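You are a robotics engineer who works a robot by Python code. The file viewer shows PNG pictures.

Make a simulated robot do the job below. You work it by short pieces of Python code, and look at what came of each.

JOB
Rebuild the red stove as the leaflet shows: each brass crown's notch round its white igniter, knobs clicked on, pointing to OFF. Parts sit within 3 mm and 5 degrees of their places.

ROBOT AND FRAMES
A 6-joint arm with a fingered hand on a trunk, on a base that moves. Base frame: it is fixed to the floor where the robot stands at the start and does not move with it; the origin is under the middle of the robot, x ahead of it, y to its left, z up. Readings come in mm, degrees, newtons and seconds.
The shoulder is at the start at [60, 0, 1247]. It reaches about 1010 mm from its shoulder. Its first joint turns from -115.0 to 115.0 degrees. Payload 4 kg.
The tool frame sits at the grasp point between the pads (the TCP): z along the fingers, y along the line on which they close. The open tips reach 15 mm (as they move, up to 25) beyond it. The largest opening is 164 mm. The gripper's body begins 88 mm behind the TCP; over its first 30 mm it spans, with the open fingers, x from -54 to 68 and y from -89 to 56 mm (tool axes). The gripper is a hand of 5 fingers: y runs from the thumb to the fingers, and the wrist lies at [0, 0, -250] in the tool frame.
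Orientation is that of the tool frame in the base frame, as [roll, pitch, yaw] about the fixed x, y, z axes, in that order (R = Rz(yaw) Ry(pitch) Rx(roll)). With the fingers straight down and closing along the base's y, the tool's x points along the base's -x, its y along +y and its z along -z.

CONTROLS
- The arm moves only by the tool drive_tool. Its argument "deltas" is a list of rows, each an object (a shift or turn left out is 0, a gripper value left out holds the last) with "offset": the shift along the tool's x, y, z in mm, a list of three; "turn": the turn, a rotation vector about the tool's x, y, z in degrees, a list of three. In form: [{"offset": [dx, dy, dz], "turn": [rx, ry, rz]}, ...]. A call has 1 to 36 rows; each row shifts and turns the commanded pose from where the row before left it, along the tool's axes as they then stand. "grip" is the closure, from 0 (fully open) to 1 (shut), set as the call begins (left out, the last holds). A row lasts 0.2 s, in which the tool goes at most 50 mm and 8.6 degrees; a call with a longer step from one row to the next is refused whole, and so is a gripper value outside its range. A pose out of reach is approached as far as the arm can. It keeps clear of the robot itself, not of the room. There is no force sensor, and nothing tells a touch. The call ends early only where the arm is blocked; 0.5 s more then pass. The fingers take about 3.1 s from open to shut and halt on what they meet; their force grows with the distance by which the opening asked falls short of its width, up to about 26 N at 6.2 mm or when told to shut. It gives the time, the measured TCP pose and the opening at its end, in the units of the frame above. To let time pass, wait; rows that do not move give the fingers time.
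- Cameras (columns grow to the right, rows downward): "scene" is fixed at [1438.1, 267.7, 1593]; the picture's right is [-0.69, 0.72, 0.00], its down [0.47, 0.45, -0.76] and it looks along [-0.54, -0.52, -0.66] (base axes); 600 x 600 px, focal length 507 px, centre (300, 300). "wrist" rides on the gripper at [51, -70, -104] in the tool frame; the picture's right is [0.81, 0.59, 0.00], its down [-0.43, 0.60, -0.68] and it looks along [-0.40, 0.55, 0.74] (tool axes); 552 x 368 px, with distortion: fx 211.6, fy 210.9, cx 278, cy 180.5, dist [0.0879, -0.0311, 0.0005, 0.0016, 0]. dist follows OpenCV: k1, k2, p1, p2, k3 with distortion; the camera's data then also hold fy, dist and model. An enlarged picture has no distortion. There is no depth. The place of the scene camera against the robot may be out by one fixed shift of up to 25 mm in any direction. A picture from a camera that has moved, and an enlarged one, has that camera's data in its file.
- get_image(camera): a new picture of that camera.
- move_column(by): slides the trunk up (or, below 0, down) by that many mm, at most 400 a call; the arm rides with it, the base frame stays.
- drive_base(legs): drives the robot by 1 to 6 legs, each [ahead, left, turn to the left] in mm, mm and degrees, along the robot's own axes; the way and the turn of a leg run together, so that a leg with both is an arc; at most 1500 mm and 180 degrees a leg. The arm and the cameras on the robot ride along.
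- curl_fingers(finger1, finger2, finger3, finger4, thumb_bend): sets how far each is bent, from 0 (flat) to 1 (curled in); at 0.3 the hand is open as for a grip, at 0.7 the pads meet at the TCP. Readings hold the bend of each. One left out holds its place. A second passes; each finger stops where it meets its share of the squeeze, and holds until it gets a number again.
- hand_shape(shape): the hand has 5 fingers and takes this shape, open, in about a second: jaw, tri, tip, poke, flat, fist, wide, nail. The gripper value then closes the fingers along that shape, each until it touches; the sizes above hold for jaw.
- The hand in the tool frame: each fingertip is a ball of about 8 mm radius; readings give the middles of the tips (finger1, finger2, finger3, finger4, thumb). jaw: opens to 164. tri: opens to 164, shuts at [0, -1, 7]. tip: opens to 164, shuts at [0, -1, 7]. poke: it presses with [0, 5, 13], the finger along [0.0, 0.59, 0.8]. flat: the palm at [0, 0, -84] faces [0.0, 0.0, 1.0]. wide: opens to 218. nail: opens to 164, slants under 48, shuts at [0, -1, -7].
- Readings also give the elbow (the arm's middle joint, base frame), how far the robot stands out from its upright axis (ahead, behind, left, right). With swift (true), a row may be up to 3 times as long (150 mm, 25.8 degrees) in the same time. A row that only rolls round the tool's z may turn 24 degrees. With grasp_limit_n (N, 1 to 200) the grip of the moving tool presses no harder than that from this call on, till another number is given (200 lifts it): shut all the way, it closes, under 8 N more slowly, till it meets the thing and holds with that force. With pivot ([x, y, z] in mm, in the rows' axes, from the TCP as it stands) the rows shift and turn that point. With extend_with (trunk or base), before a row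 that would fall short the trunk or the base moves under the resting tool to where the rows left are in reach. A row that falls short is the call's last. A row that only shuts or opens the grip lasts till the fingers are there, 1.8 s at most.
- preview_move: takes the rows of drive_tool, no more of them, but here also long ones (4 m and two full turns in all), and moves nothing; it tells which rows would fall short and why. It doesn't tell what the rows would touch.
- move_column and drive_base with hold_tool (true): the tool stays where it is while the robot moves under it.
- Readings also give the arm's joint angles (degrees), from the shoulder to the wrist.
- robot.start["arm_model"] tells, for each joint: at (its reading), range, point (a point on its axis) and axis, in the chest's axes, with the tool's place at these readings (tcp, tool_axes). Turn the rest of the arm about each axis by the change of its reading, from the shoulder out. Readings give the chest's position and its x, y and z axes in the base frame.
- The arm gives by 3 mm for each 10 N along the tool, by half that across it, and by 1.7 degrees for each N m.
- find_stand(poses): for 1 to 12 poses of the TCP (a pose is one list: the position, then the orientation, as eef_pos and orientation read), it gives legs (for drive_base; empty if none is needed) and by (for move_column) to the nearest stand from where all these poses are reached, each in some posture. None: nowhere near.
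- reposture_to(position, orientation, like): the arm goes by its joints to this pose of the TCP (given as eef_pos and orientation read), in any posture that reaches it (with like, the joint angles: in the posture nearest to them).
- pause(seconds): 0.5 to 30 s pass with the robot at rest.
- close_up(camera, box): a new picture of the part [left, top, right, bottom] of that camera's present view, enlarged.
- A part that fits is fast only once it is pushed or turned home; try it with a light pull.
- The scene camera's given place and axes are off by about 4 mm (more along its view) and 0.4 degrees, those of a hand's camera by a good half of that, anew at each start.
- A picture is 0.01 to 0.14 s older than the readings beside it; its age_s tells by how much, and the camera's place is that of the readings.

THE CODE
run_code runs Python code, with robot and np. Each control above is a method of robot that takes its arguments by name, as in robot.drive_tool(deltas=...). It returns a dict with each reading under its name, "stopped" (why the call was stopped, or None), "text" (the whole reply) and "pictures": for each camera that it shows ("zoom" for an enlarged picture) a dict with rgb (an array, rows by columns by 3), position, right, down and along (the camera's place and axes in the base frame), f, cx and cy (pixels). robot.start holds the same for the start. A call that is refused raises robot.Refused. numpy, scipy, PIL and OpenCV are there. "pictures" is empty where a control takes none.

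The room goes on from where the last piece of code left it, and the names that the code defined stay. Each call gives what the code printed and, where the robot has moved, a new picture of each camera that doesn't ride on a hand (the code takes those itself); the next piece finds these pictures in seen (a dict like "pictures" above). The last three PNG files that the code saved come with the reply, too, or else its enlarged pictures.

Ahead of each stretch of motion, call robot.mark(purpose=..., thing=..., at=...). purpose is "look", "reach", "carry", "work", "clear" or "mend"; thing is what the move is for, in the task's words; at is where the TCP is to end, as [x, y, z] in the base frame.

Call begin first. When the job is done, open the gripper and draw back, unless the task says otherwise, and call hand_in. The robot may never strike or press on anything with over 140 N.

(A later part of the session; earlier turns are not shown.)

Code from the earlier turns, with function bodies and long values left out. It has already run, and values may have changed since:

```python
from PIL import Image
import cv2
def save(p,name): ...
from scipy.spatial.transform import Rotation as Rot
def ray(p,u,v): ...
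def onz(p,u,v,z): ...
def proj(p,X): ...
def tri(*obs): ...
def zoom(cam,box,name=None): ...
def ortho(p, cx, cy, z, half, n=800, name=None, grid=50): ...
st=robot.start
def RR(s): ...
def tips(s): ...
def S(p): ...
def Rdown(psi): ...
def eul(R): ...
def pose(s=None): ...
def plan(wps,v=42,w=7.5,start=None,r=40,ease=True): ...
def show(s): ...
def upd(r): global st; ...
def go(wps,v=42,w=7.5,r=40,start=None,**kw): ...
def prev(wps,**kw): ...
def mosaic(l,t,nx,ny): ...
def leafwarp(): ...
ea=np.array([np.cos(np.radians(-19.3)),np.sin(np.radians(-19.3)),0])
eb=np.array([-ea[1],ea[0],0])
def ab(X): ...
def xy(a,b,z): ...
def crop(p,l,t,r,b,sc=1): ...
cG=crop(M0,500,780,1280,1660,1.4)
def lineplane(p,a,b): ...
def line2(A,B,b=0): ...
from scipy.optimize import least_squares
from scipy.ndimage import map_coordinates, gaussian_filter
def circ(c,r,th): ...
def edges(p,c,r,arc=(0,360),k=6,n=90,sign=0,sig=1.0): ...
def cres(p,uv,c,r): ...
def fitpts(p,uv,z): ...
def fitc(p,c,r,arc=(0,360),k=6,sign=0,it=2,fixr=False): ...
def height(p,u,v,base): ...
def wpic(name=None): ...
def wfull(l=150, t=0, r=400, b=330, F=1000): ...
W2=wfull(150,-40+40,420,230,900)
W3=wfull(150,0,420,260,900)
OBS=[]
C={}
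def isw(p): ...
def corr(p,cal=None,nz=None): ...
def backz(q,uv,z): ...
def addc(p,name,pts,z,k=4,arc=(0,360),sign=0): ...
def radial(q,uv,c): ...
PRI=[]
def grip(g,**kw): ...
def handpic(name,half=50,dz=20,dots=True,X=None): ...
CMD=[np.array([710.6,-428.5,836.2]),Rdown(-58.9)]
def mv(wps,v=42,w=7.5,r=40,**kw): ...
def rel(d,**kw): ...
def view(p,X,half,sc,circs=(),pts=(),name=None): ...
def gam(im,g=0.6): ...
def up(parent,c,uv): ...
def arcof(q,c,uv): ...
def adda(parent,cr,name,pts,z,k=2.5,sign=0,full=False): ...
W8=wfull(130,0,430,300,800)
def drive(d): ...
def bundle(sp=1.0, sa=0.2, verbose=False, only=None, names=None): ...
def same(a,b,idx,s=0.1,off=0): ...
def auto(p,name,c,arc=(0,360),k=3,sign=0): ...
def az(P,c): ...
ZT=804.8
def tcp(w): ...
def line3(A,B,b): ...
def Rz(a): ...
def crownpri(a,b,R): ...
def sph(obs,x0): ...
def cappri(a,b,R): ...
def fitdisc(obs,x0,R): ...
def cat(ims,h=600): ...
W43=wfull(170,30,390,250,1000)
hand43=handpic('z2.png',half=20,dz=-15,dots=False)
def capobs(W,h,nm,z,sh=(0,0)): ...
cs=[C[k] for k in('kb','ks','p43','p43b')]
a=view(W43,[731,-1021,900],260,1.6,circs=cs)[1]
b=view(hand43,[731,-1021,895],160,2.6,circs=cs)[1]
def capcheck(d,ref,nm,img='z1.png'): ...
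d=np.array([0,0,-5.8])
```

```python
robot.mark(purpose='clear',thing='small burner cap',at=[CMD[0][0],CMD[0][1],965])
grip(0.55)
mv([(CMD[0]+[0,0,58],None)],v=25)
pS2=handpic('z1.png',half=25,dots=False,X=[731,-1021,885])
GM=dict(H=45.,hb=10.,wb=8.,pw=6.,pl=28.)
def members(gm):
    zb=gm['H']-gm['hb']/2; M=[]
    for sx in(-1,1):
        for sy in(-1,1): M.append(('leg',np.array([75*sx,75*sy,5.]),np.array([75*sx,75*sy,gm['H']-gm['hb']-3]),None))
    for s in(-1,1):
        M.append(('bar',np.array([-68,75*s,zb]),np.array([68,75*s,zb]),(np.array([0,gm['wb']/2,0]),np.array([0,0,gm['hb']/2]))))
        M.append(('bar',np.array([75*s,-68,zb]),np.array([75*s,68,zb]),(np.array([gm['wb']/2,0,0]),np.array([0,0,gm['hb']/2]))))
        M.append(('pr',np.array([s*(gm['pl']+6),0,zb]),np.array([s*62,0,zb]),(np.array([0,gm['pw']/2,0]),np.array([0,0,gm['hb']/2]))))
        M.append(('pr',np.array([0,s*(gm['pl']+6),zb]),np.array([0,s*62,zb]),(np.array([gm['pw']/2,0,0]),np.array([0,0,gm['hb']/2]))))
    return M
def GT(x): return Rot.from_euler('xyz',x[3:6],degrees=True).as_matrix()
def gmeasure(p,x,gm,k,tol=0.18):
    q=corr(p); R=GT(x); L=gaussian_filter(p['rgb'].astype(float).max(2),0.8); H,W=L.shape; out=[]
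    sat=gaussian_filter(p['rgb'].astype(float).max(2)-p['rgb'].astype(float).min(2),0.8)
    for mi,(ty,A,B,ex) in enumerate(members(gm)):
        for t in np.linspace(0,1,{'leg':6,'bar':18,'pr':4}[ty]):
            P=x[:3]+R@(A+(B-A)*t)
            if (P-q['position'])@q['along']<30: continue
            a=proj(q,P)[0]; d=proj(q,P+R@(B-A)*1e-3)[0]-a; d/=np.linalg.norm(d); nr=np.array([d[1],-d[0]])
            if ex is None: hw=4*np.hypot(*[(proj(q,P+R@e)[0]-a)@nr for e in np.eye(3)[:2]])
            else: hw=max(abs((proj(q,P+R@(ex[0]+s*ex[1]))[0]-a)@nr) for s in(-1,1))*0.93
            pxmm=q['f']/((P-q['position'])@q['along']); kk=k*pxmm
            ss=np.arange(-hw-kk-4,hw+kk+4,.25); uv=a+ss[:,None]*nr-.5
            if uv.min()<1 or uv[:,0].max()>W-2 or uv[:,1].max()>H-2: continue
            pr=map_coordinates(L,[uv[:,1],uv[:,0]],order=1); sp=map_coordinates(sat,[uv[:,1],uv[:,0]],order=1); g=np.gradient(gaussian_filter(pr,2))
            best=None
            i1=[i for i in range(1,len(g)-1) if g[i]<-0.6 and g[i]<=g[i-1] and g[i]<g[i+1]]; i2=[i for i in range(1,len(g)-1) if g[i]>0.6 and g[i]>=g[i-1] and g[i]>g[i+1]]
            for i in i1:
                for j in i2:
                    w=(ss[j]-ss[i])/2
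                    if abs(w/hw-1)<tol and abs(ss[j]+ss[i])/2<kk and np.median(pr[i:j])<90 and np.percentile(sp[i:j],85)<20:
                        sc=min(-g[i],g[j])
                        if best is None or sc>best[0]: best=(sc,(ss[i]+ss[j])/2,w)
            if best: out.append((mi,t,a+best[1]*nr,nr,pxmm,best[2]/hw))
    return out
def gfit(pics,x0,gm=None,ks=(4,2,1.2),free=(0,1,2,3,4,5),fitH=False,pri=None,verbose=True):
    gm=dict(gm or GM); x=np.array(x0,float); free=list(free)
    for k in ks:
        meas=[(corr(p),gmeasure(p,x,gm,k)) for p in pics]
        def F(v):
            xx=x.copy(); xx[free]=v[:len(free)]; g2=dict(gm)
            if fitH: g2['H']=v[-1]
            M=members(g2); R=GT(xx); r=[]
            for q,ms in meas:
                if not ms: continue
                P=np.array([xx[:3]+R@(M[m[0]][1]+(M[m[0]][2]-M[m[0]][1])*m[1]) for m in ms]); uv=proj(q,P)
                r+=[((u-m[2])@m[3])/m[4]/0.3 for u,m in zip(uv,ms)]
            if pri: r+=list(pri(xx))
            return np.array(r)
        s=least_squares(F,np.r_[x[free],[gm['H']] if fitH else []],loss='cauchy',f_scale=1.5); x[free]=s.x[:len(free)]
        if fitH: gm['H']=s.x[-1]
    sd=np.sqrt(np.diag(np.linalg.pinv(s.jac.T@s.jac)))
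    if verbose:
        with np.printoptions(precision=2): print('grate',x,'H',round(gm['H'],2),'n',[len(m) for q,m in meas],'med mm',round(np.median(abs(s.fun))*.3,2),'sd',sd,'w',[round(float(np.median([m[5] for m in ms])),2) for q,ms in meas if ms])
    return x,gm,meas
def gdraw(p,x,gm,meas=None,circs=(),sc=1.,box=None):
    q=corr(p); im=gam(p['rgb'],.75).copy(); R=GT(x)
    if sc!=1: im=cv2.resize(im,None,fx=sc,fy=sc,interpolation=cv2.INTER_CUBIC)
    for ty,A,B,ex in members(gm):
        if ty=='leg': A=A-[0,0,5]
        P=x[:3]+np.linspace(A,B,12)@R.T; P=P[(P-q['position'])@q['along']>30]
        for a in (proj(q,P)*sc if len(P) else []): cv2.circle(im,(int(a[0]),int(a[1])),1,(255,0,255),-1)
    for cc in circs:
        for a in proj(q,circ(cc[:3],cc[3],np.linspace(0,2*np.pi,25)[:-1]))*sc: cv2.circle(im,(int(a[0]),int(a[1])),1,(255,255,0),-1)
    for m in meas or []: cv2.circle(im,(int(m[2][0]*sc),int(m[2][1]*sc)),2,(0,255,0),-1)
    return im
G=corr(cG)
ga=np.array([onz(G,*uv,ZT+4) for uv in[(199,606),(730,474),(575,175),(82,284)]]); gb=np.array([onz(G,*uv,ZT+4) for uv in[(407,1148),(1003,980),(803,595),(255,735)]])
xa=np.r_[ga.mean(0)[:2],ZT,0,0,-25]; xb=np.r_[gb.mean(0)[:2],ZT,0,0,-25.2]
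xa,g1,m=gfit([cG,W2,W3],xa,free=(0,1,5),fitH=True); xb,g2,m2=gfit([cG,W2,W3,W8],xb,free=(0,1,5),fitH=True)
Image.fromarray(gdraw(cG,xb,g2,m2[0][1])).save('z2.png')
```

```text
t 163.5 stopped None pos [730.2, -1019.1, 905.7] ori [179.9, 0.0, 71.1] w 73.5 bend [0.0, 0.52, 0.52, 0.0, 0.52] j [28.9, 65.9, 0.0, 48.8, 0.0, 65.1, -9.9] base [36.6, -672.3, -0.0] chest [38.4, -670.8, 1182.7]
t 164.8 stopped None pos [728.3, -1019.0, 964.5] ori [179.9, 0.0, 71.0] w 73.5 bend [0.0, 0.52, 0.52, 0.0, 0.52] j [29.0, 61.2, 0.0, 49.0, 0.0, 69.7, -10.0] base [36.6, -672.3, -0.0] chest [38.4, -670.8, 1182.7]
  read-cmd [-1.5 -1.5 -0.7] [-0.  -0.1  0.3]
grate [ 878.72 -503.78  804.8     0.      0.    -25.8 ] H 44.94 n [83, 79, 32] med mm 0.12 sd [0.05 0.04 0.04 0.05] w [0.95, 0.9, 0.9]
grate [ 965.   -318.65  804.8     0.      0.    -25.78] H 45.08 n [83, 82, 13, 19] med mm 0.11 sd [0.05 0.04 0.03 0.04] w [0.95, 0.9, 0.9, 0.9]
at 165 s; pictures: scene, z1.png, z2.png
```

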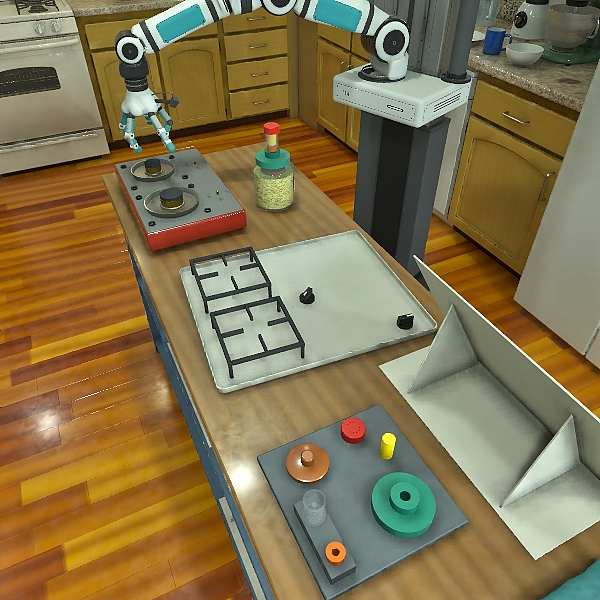

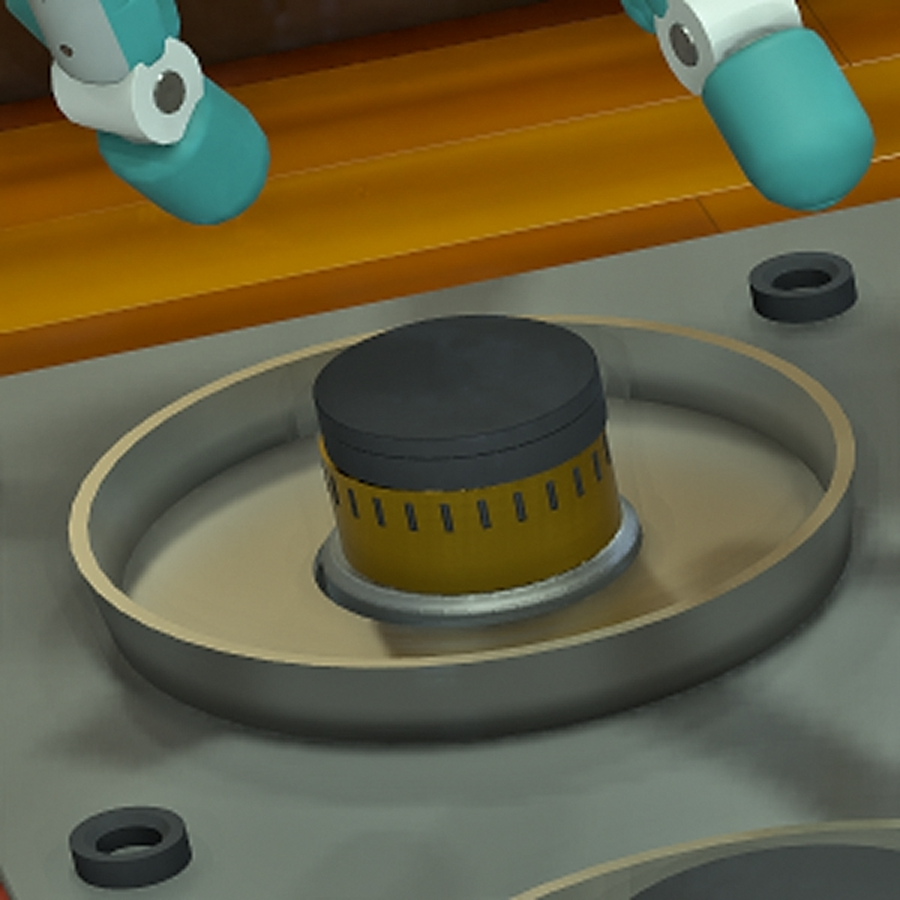

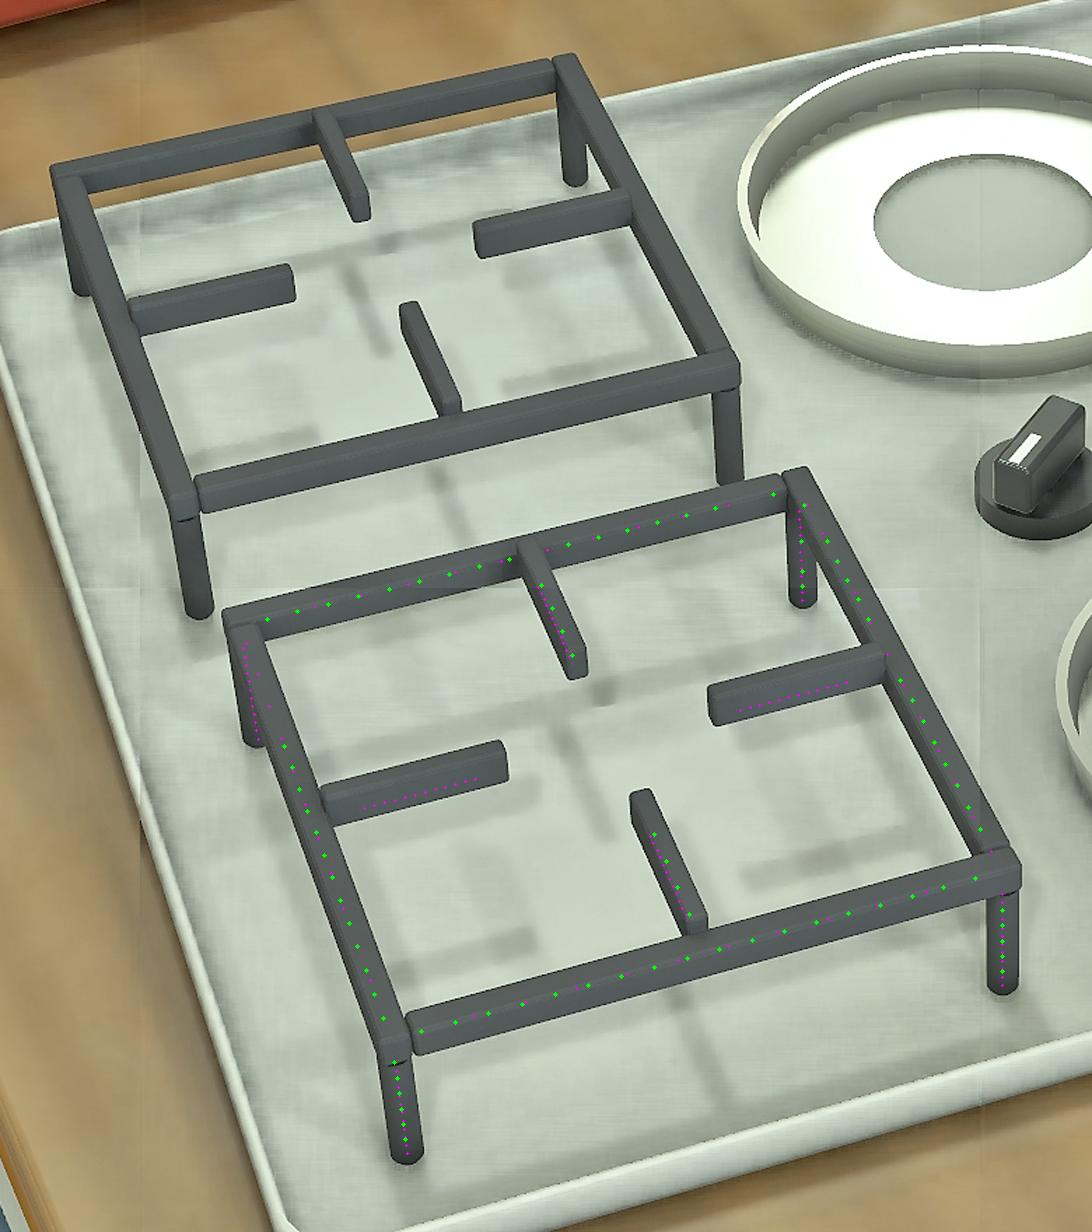

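```python
GM=dict(H=44.7,hb=9.3,wb=7.6,pw=5.6,pl=28.,pz=3.)
_m=members
def members(gm):
    return [(t,A+[0,0,gm['pz']*(t=='pr')],B+[0,0,gm['pz']*(t=='pr')],e) for t,A,B,e in _m(gm)]
xa,g1,m=gfit([cG,W2,W3],xa,free=(0,1,5),fitH=True); xb,g2,m2=gfit([cG,W2,W3,W8],xb,free=(0,1,5),fitH=True)
def gtcp(x,z):
    th=np.radians(x[5]-90); return np.array([x[0]-8.8*np.cos(th),x[1]-8.8*np.sin(th),z])
tg=gtcp(xb,846.5); print(tg,ab(tg))
robot.mark(purpose='reach',thing='first grate',at=tg.tolist())
CMD[0]=CMD[0]+[-1.8,-1.2,-1]; CMD[1]=Rz(0.3)@CMD[1]
upd(robot.hand_shape(shape='wide')); print(st['fingertips'])
drive(452*eb)
```

```text
grate [ 878.71 -503.75  804.8     0.      0.    -25.82] H 44.69 n [89, 91, 37] med mm 0.17 sd [0.05 0.05 0.04 0.05] w [0.99, 0.96, 0.96]
grate [ 964.98 -318.67  804.8     0.      0.    -25.78] H 44.78 n [91, 96, 13, 19] med mm 0.15 sd [0.05 0.05 0.03 0.04] w [1.0, 0.96, 0.96, 0.95]
[ 968.8 -310.7  846.5] [1017.1   26.9  846.5]
t 165.7 stopped None pos [728.7, -1018.9, 964.3] ori [179.9, 0.0, 71.1] w 181.5 bend [0.01, 0.0, 0.08, 0.08, 0.33] j [29.0, 61.3, 0.0, 48.8, 0.0, 69.8, -10.0] base [36.6, -672.3, -0.0] chest [38.4, -670.8, 1182.7]
[[110.3, -36.2, -7.9], [69.6, 94.7, -10.7], [-68.5, 94.5, -10.5], [-108.9, -35.0, -6.6], [0.1, -108.9, -6.0]]
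t 168.7 stopped None pos [874.9, -593.2, 964.8] ori [179.9, 0.0, 71.1] w 217.7 bend [0.02, 0.0, 0.02, 0.08, 0.0] j [29.0, 61.2, 0.0, 48.9, 0.0, 69.7, -10.0] base [181.0, -248.4, 0.1] chest [182.8, -246.2, 1183.0]
  read-cmd [1.9 0.4 0.6] [-0.  -0.1 -0. ] a,b [ 252.9 -174.6]
at 169 s; pictures: scene
```

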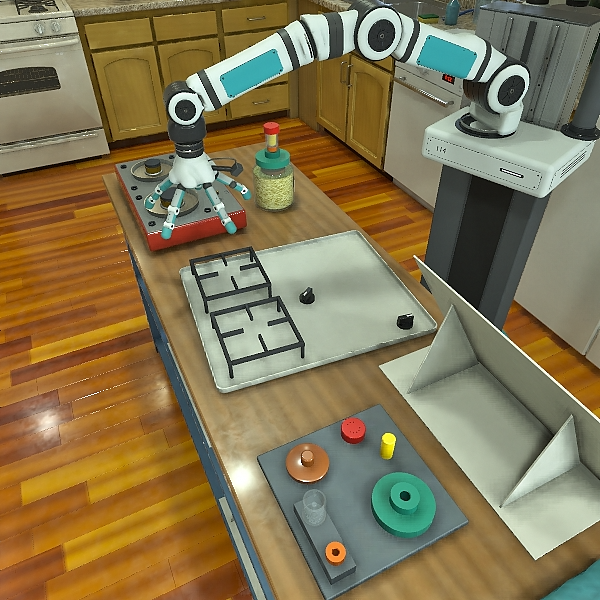

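```python
CMD[0]=CMD[0]+[1.5,0.4,0.3]
wps=[([tg[0]-3,tg[1]-15,930],Rdown(xb[5])),([tg[0],tg[1],876],None)]
prev(wps+[(tg,None)],start=CMD)
mv(wps,v=36,grip=0.147); print(st['fingertips'])
def wgr():
    W=wfull(150,0,410,300,700); W['sp']=3; return W
def handgrate(W,x,gm=None):
    # grate pose as this wrist picture sees it, z and tilt fixed; returns true TCP
    y,_,m=gfit([W],x,ks=(8,3,1.5),free=(0,1,2,5)); return y,m
W46=wgr(); y,m=handgrate(W46,xb); print('true tcp',np.array(st['eef_pos'])-(y[:3]-xb[:3]),CMD[0],'yaw err',y[5]-xb[5])
Image.fromarray(gdraw(W46,y,GM,m[0][1])).save('z1.png')
```

```text
every row is in reach
fingertips at the last pose, as now bent (base frame): [[855.0, -295.0, 854.0], [949.0, -194.0, 857.0], [1074.0, -255.0, 858.0], [1053.0, -390.0, 854.0], [919.0, -416.0, 859.0]]
t 172.1 stopped None pos [969.3, -308.7, 876.1] ori [180.0, 0.2, 154.3] w 184.5 bend [0.22, 0.22, 0.22, 0.22, 0.12] j [5.3, 70.3, 0.0, 44.8, 0.1, 64.6, -69.4] base [181.0, -248.2, 0.1] chest [183.7, -244.2, 1182.8]
  read-cmd [0.5 2.  0.1] [-0.1 -0.2  0.1]
[[96.3, -31.6, -0.7], [58.3, 81.1, -0.4], [-59.1, 80.9, 0.0], [-97.0, -30.7, 0.0], [0.5, -99.9, 0.3]]
grate [ 964.2  -318.9   805.5     0.      0.    -25.79] H 44.7 n [61] med mm 0.11 sd [0.1  0.1  0.11 0.07] w [0.98]
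true tcp [ 970.1 -308.5  875.4] [ 968.8 -310.7  876. ] yaw err -0.01029421650690665
at 172 s; pictures: scene, z1.png
```

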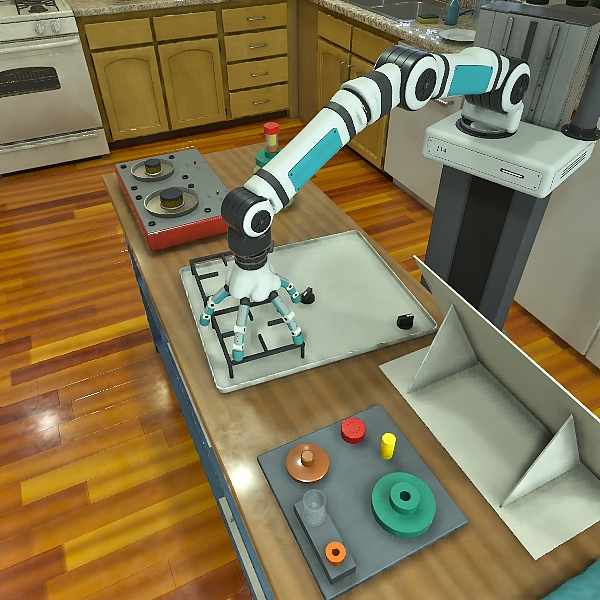

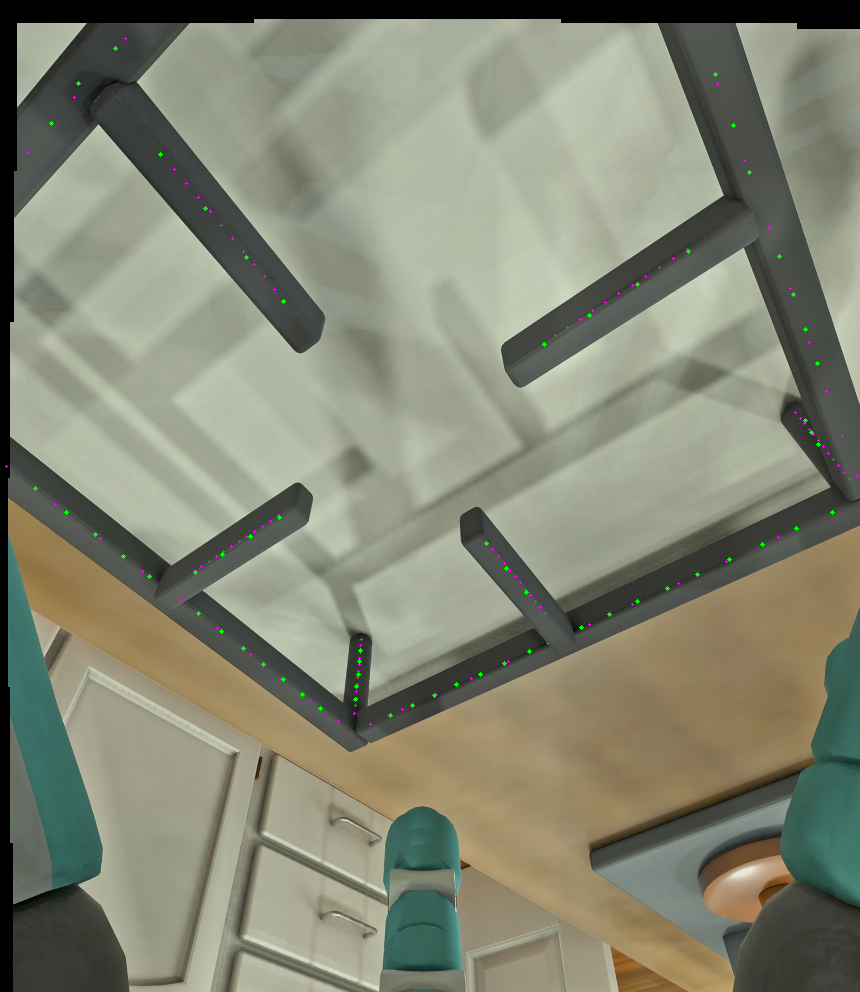

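```python
CMD[0]=np.array([969.9,-308.6,875.6])
mv([([tg[0],tg[1],860],None),([tg[0],tg[1],843.5],None)],v=10,r=3)
upd(robot.drive_tool(deltas=[dict(offset=[0,0,0])]*6,grip=1,grasp_limit_n=26)); print(st['fingertips'],tips(st)[:,2])
W47=wgr(); hand47=handpic('z2.png',half=65,dz=-5,dots=True)
y,_,m=gfit([W47,hand47],xb,ks=(5,2.5,1.5))
Image.fromarray(gdraw(W47,y,GM,m[0][1])).save('z1.png')
```

```text
t 174.1 stopped None pos [968.6, -312.1, 845.0] ori [180.0, 0.2, 154.3] w 184.5 bend [0.22, 0.22, 0.22, 0.22, 0.12] j [5.6, 73.7, 0.0, 43.3, 0.1, 62.8, -69.7] base [181.0, -248.2, 0.1] chest [183.9, -244.2, 1182.8]
  read-cmd [-0.2 -1.4  1.5] [-0.1 -0.2  0.1]
t 176.2 stopped None pos [968.8, -312.4, 844.8] ori [180.0, 0.2, 154.3] w 158.7 bend [0.3, 0.29, 0.29, 0.31, 0.31] j [5.6, 73.6, 0.0, 43.2, 0.2, 62.9, -69.7] base [181.0, -248.2, 0.1] chest [183.6, -243.9, 1182.8]
[[85.4, -26.9, 6.1], [49.9, 76.9, 4.3], [-49.2, 76.7, 3.7], [-82.7, -25.7, 6.3], [-0.3, -91.8, 5.4]] [838.4 840.3 841.3 838.8 839.4]
grate [ 965.5  -318.53  806.05   -0.38   -0.15  -25.83] H 44.7 n [44, 57] med mm 0.19 sd [0.1  0.1  0.13 0.12 0.1  0.07] w [0.99, 1.0]
at 176 s; pictures: scene, z2.png, z1.png
```

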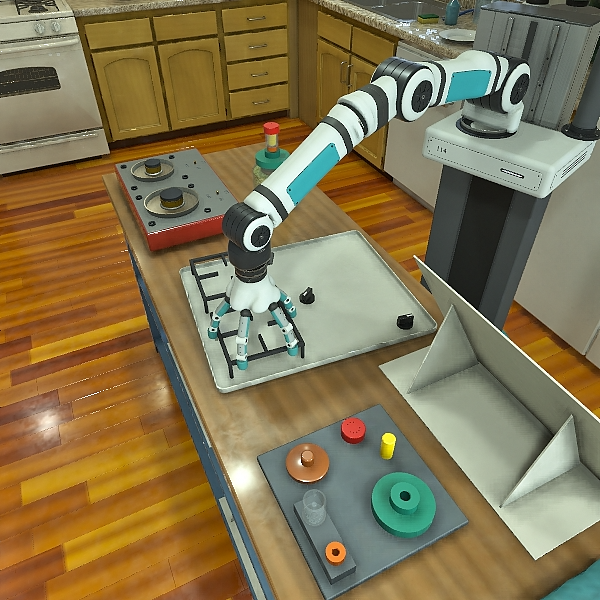

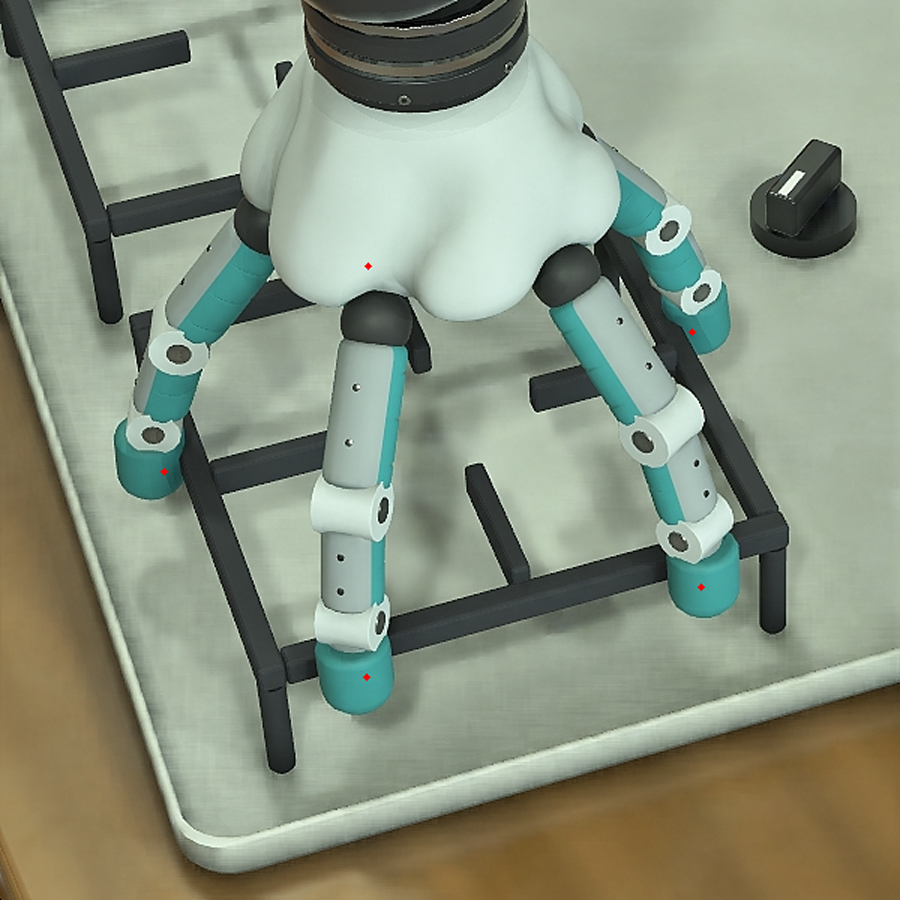

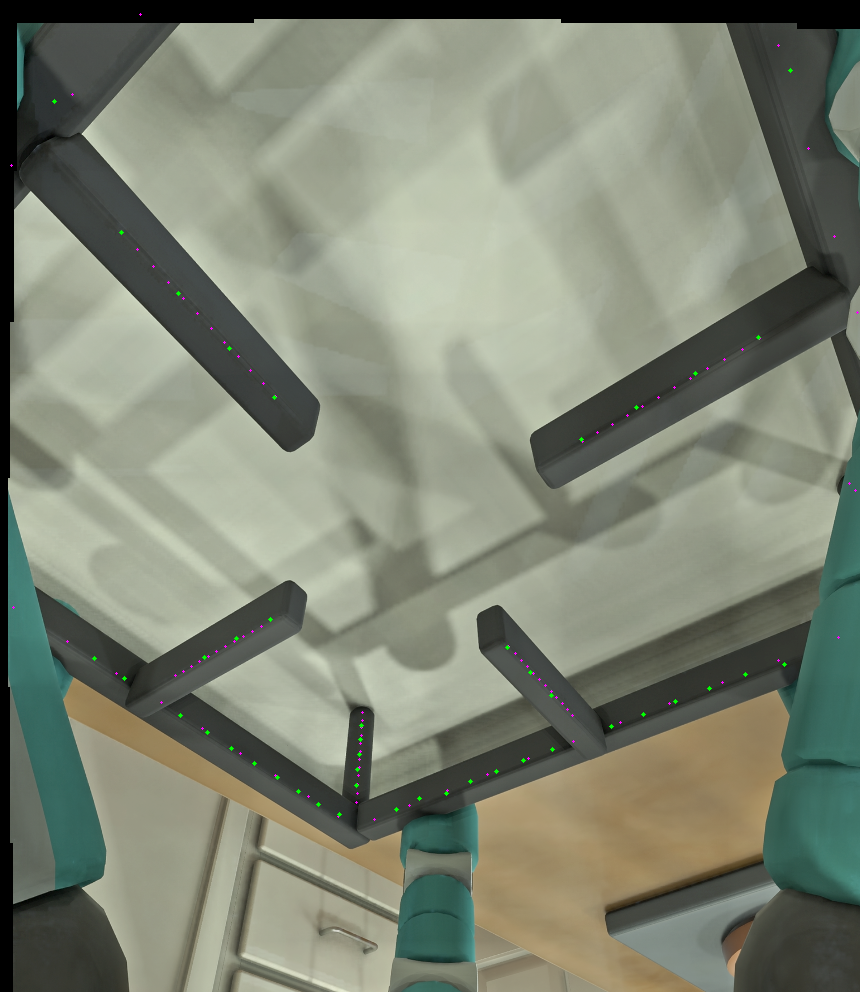

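```python
XS=np.array([731.3,-1020.2,866.5,0,0,-20.3]); XL=np.array([804.7,-823.4,866.5,0,0,-20.3])
tS=gtcp(XS,906.5)
robot.mark(purpose='carry',thing='first grate',at=tS.tolist())
rel([0,0,40],v=14)
W48=wgr(); y2,_,m=gfit([W48],y+[0,0,40,0,0,0],ks=(5,2.5,1.5)); print('in hand',y2[:3]-st['eef_pos'],y[:3]-np.array(W47['st']['eef_pos']),st['fingertips'])
if abs(y2[2]-st['eef_pos'][2]+39)<3.5 and np.abs(y2[3:5]).max()<2:
    dv=-448*eb+4*ea
    mv([(CMD[0]+[0,0,45],None),([tS[0]-dv[0],tS[1]-dv[1],970],Rdown(-20.3))],v=30,r=50)
    drive(dv)
W49=wgr(); hand49=handpic('z2.png',half=50,dz=-30,dots=False); save(W49,'z1.png')
```

```text
t 177.5 stopped None pos [969.9, -311.6, 884.2] ori [180.0, 0.2, 154.3] w 158.7 bend [0.3, 0.3, 0.29, 0.31, 0.31] j [5.6, 69.5, 0.0, 45.2, 0.1, 65.0, -69.7] base [181.0, -248.3, 0.1] chest [185.3, -244.3, 1182.8]
  read-cmd [ 1.1 -0.9  0.7] [-0.1 -0.2  0.1]
grate [ 964.8  -319.89  843.12   -0.18   -0.1   -25.75] H 44.7 n [41] med mm 0.08 sd [0.55 0.28 0.53 0.21 0.16 0.07] w [1.0]
in hand [ -5.1  -8.3 -41.1] [ -3.3  -6.1 -38.7] [[85.4, -26.9, 6.1], [51.0, 74.7, 4.2], [-51.6, 76.2, 3.7], [-83.0, -27.1, 7.3], [-0.8, -92.5, 3.2]]
t 181.3 stopped None pos [879.6, -589.7, 972.0] ori [-179.8, 0.3, 159.7] w 158.8 bend [0.3, 0.29, 0.29, 0.31, 0.31] j [28.7, 60.9, 0.0, 48.4, 0.0, 70.3, -98.2] base [181.0, -248.2, 0.1] chest [183.8, -246.3, 1182.4]
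  read-cmd [ 1.  -1.9  2. ] [-0.3 -0.2 -0. ]
t 184.6 stopped None pos [743.1, -1006.6, 972.9] ori [-179.9, 0.3, 160.1] w 158.8 bend [0.3, 0.29, 0.29, 0.31, 0.31] j [28.7, 60.8, 0.0, 48.7, 0.0, 70.2, -98.2] base [41.3, -670.3, 0.7] chest [46.0, -667.6, 1183.6]
  read-cmd [ 0.6 -4.   2.9] [-0.2 -0.2 -0.2] a,b [ 260.5 -619. ]
at 185 s; pictures: scene, z2.png, z1.png
```

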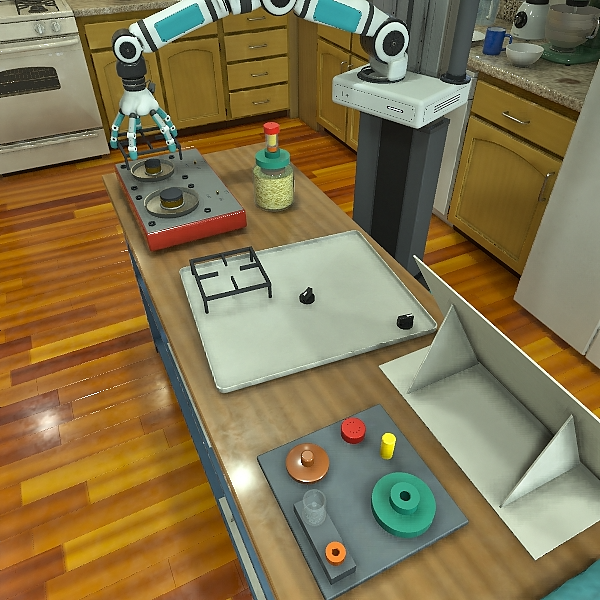

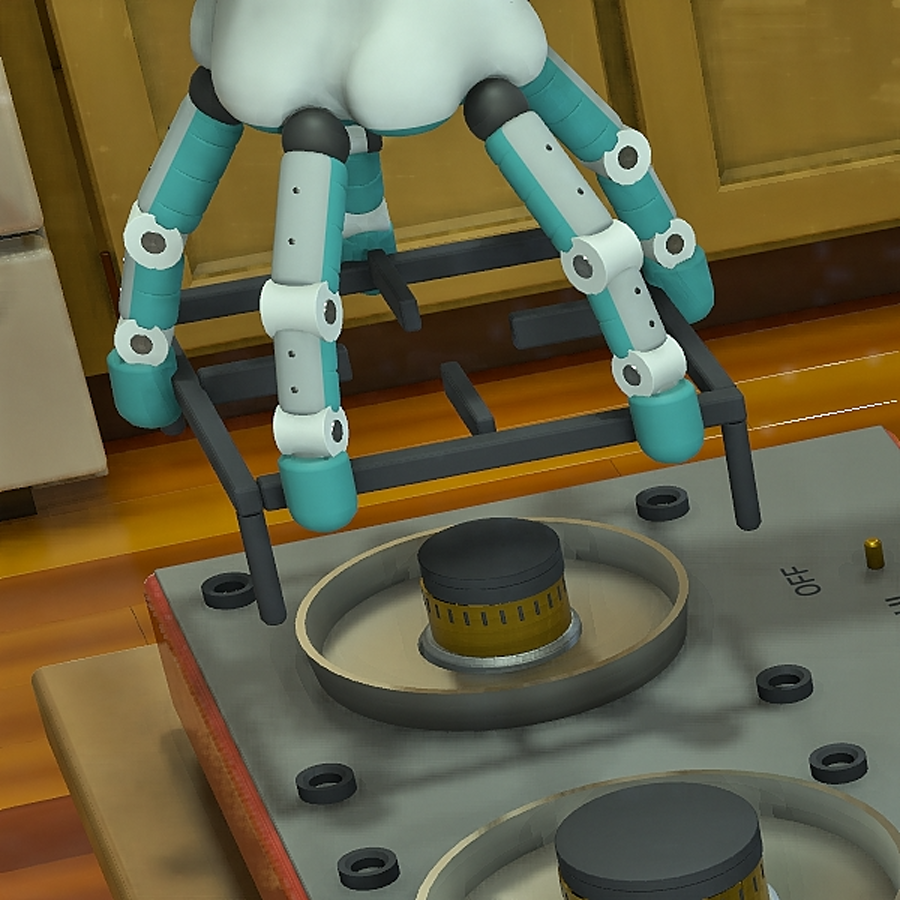

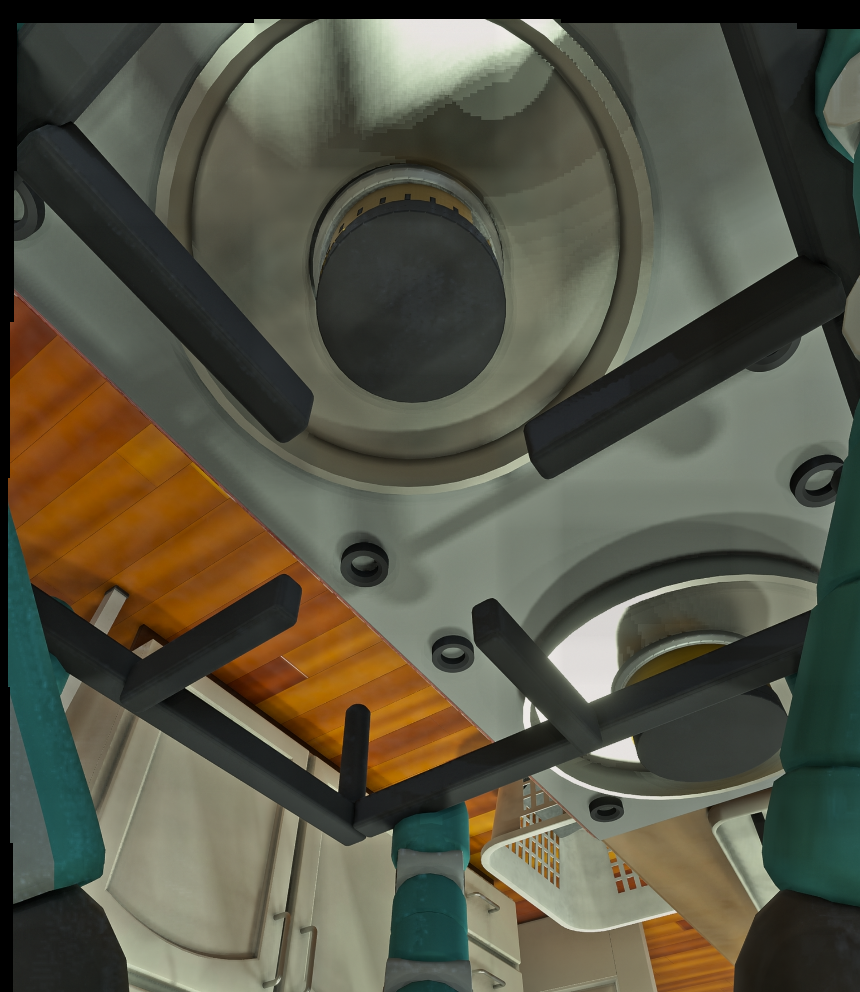

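```python
print(GM)
save(W49,'a.png'); save(hand49,'b.png')
```

```text
{'H': 44.7, 'hb': 9.3, 'wb': 7.6, 'pw': 5.6, 'pl': 28.0, 'pz': 3.0}
at 185 s; pictures: a.png, b.png
```

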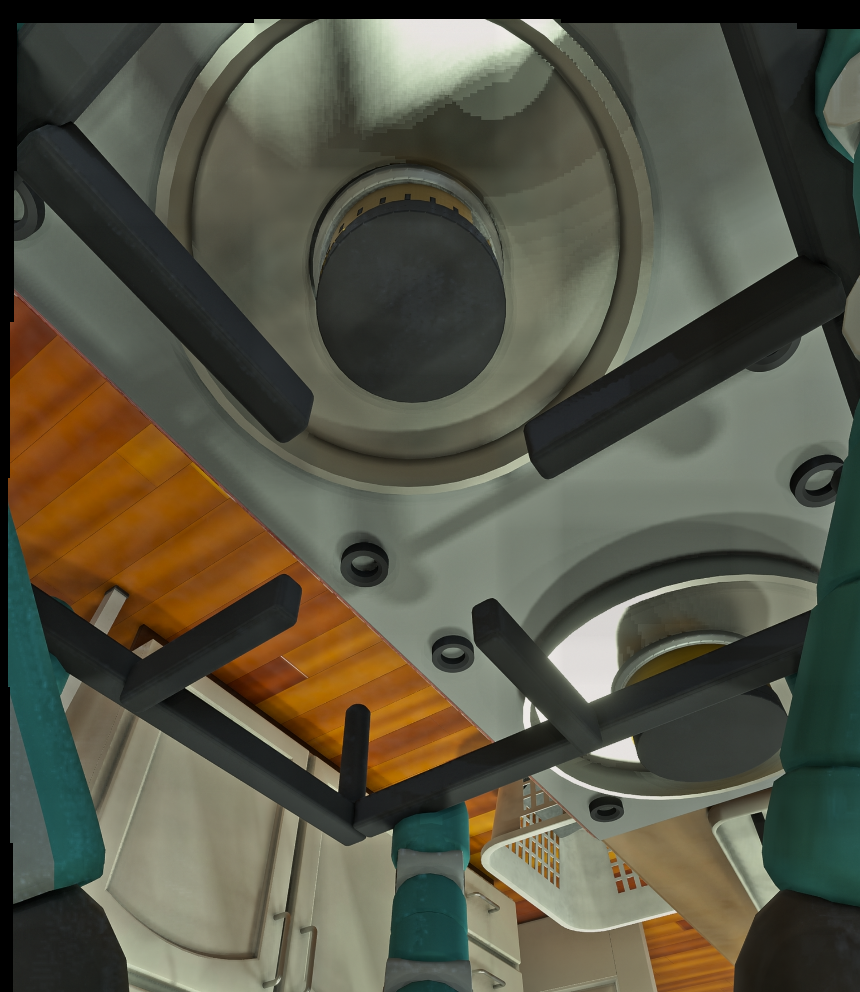

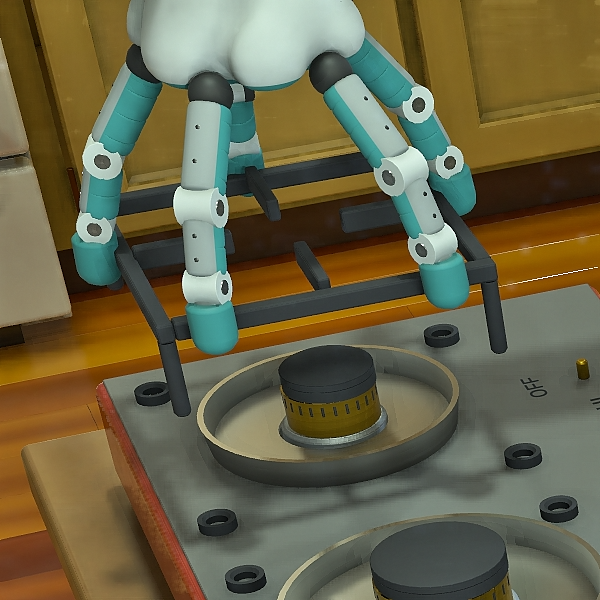

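```python
print(list(C.keys()))
W=W49
x0=np.r_[np.array(st['eef_pos'])+[-3.1,-8.3,-41],0,0,-19.9]
im=gdraw(W,x0,GM,circs=[C['so%d'%i] for i in range(8)]+[C[n] for n in C if 'cap' in n.lower()])
im2=gdraw(hand49,x0,GM,circs=[C['so%d'%i] for i in range(8)],sc=1.5)
Image.fromarray(cat([im,im2],990)).save('a.png')
```

```text
['holeA', 'holeB', 'crL', 'crS', 'capL', 'capS', 'rimA', 'holeA_b', 'postL', 'discL', 'discLb', 'hA6', 'rA6', 'hA7', 'rimB', 'postS', 'discS', 'discSb', 'hB9', 'hB10', 'crL2', 'cL17', 'cL17b', 'cL18', 'cL18b', 'cS22', 'cS22b', 'crLon', 'crLonb', 'p27', 'p27b', 'crSon', 'crSonb', 'p31', 'p31b', 'so0', 'so1', 'so2', 'so3', 'so4', 'so5', 'so6', 'so7', 'c40', 'kb', 'ks', 'p43', 'p43b', 'p44', 'p44b', 'p45', 'p45b']
at 185 s; pictures: a.png
```

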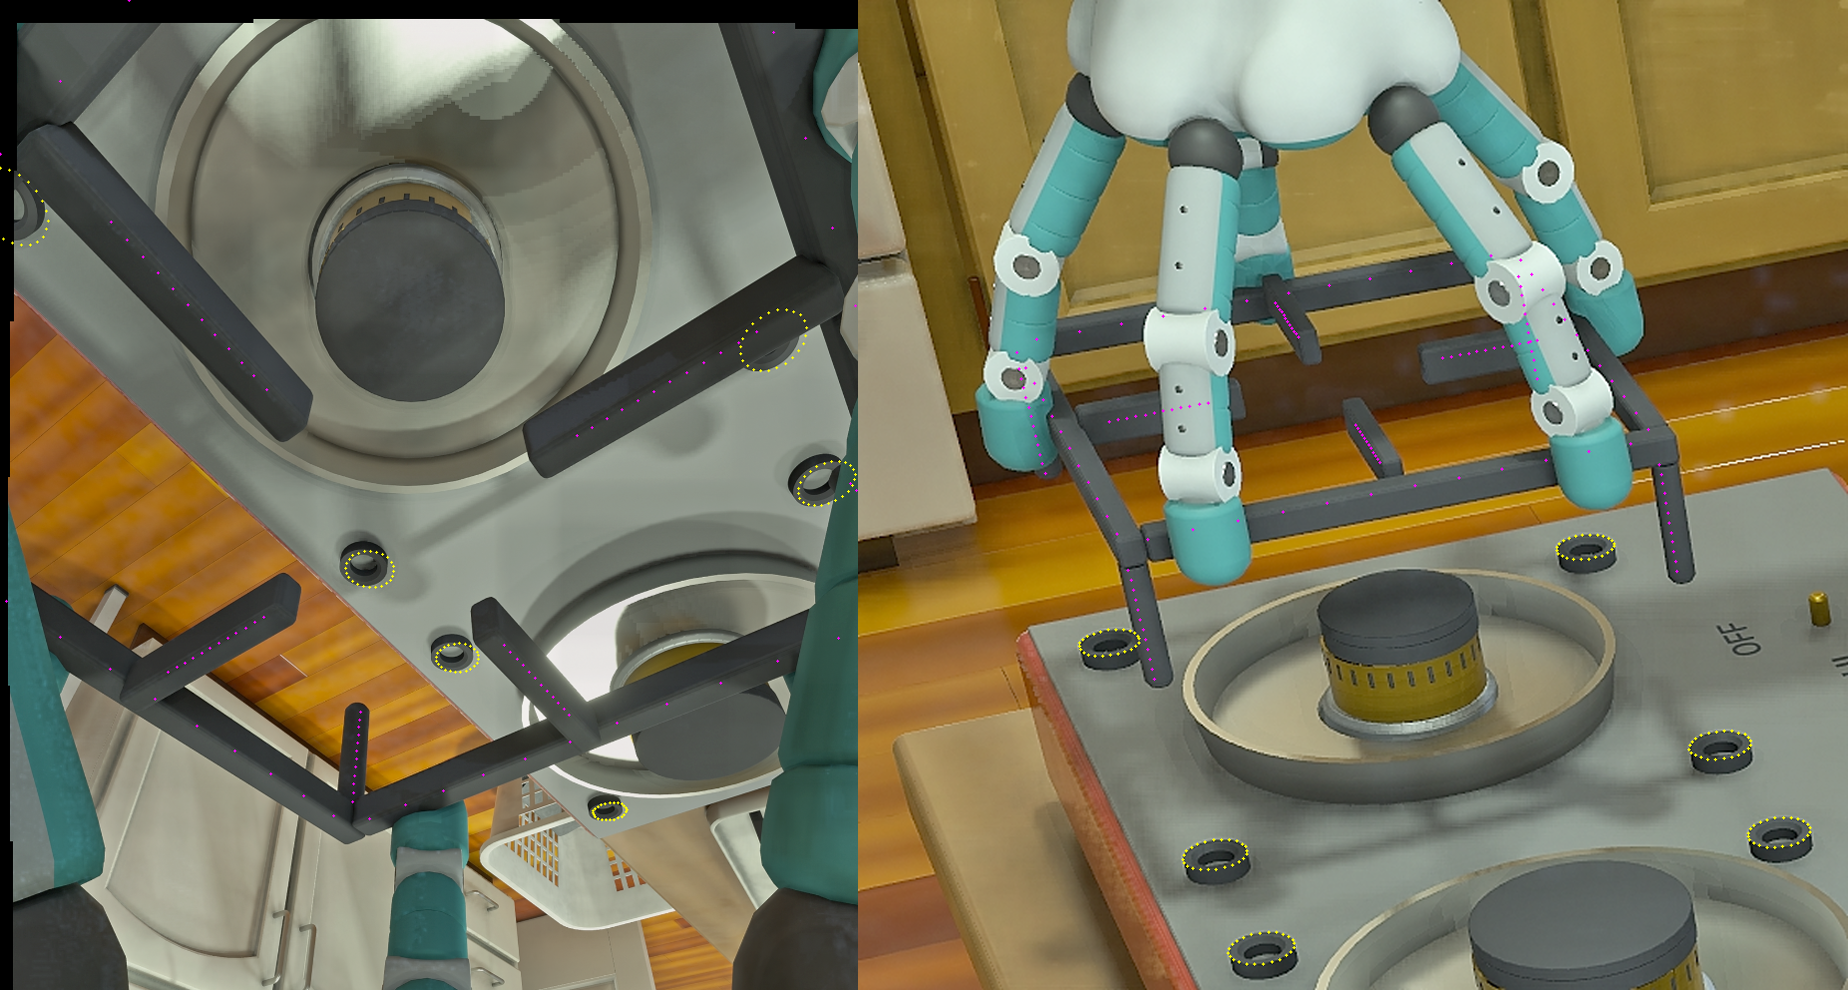

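```python
def sockmeas(q,idx,k):
    L=gaussian_filter(q['rgb'].astype(float).mean(2),0.8); H,Wd=L.shape; out=[]
    for i in idx:
        c=C['so%d'%i]; v=c[:2]-q['position'][:2]; v/=np.linalg.norm(v)
        pxmm=q['f']/((c[:3]-q['position'])@q['along'])
        for th in np.radians(np.arange(0,360,12)):
            e=np.array([np.cos(th),np.sin(th)]); s=e@v
            if abs(s)<.25: continue
            P=np.r_[c[:2]+9*e,872.3 if s>0 else 866.6]
            a=proj(q,P)[0]; t=proj(q,P+np.r_[-e[1],e[0],0]*.01)[0]-a; t/=np.linalg.norm(t); nr=np.array([t[1],-t[0]])
            if (proj(q,P+np.r_[e,0]*.01)[0]-a)@nr<0: nr=-nr
            ss=np.arange(-k*pxmm,k*pxmm+.01,.25); uv=a+ss[:,None]*nr-.5
            if uv.min()<3 or uv[:,0].max()>Wd-4 or uv[:,1].max()>H-4: continue
            pr=map_coordinates(L,[uv[:,1],uv[:,0]],order=1); g=np.gradient(pr); j=np.argmax(g)
            if 0<j<len(g)-1 and g[j]>1.5: out.append((P,a+ss[j]*nr,nr,pxmm))
    return out
def wsock(W,idx,ks=(3,1.5,1.0),sp=3,sa=.25):
    W.setdefault('nz',np.zeros(6))
    for k in ks:
        ms=sockmeas(corr(W),idx,k)
        P=np.array([m[0] for m in ms]);U=np.array([m[1] for m in ms]);N=np.array([m[2] for m in ms])
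        def F(nz): return np.r_[((proj(corr(W,None,nz),P)-U)*N).sum(1)/0.7*np.sqrt(6/24),nz[:2]/sp,nz[2]/1.5,nz[3:]/sa]
        s=least_squares(F,W['nz'],loss='soft_l1',f_scale=.5); W['nz']=s.x
    print('nz',s.x.round(2),'n',len(ms),'med px',np.median(abs(s.fun[:-6])).round(2)*1.4); return ms
ms=wsock(W49,[4,3,0,2])
x,gm,meas=gfit([W49,hand49],x0,ks=(3,2,1.2))
x1,_,_=gfit([hand49],x,ks=(1.5,1.2),free=(0,1,2,5))
x2,_,_=gfit([W49],x,ks=(1.5,1.2),free=(0,1,2,5))
T,Rt=tcp(W49); print(T, T-CMD[0], Rot.from_matrix(Rt@CMD[1].T).as_rotvec(degrees=True), x[:3]-T, Rot.from_matrix(CMD[1]).as_euler('xyz',degrees=True))
print(XS)
```

```text
nz [-1.8  2.9 -1.  -0.2 -0.3  0. ] n 95 med px 0.5599999999999999
grate [  738.62 -1013.98   930.57    -0.27    -0.44   -20.06] H 44.7 n [38, 45] med mm 0.17 sd [0.1  0.12 0.07 0.06 0.08 0.08] w [0.99, 0.98]
grate [  737.83 -1015.75   929.85    -0.27    -0.44   -20.13] H 44.7 n [44] med mm 0.04 sd [0.64 1.14 0.55 0.12] w [0.98]
grate [  738.46 -1013.65   930.56    -0.27    -0.44   -19.92] H 44.7 n [38] med mm 0.08 sd [0.19 0.15 0.18 0.07] w [0.99]
[  741.8 -1004.    972.1] [-0.6 -1.4  2.1] [-0.4 -0.6 -0.2] [ -3.2 -10.  -41.5] [180.    0.  160.3]
[  731.3 -1020.2   866.5     0.      0.    -20.3]
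at 185 s; pictures: none, as the robot has not moved
```

```python
def gtarget(x,T,X,z):
    dR=GT(np.array(X,float))@GT(x).T
    Tn=np.r_[X[0],X[1],z]+dR@(T-x[:3])
    return CMD[0]+(Tn-T), dR@CMD[1]
pn,Rn=gtarget(x,T,XS,877.5); print(pn,Rot.from_matrix(Rn).as_euler('xyz',degrees=True))
robot.mark(purpose='carry',thing='grate',at=[float(v) for v in tS])
mv([(pn+[0,0,22],Rn),(pn,None)],v=18,r=12)
W50=wgr(); hand50=handpic(None,half=50,dz=-20,dots=False)
ms=wsock(W50,[4,3,0])
xp=np.r_[XS[0],XS[1],877.5,0,0,XS[5]]
x,gm,meas=gfit([W50,hand50],xp,ks=(3,2,1.2))
x1,_,_=gfit([hand50],x,ks=(1.5,1.2),free=(0,1,5))
x2,_,_=gfit([W50],x,ks=(1.5,1.2),free=(0,1,2,5))
im=gdraw(W50,x,GM,circs=[C['so%d'%i] for i in range(8)])
im2=gdraw(hand50,x,GM,circs=[C['so%d'%i] for i in range(8)],sc=1.5)
Image.fromarray(cat([im,im2],990)).save('a.png')
```

```text
[  735.4 -1009.1   917. ] [179.7  -0.4 160.1]
t 186.1 stopped None pos [735.7, -1012.5, 918.7] ori [179.7, -0.1, 160.0] w 158.8 bend [0.3, 0.29, 0.29, 0.31, 0.31] j [29.4, 64.3, 0.0, 49.9, 0.3, 65.8, -98.7] base [41.3, -670.3, 0.7] chest [46.0, -667.5, 1183.6]
  read-cmd [ 0.3 -3.4  1.7] [-0.1 -0.3 -0.1]
nz [ 0.8  2.1 -0.3 -0.1  0.  -0.1] n 46 med px 0.27999999999999997
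grate [  731.61 -1019.     877.26     0.03     0.     -20.35] H 44.7 n [40, 46] med mm 0.17 sd [0.11 0.11 0.07 0.06 0.09 0.07] w [1.06, 0.99]
grate [  731.52 -1019.22   877.26     0.03     0.     -20.42] H 44.7 n [46] med mm 0.19 sd [0.15 0.21 0.13] w [0.99]
grate [  731.99 -1018.65   876.64     0.03     0.     -20.34] H 44.7 n [41] med mm 0.16 sd [0.27 0.18 0.26 0.08] w [1.06]
at 186 s; pictures: scene, a.png
```

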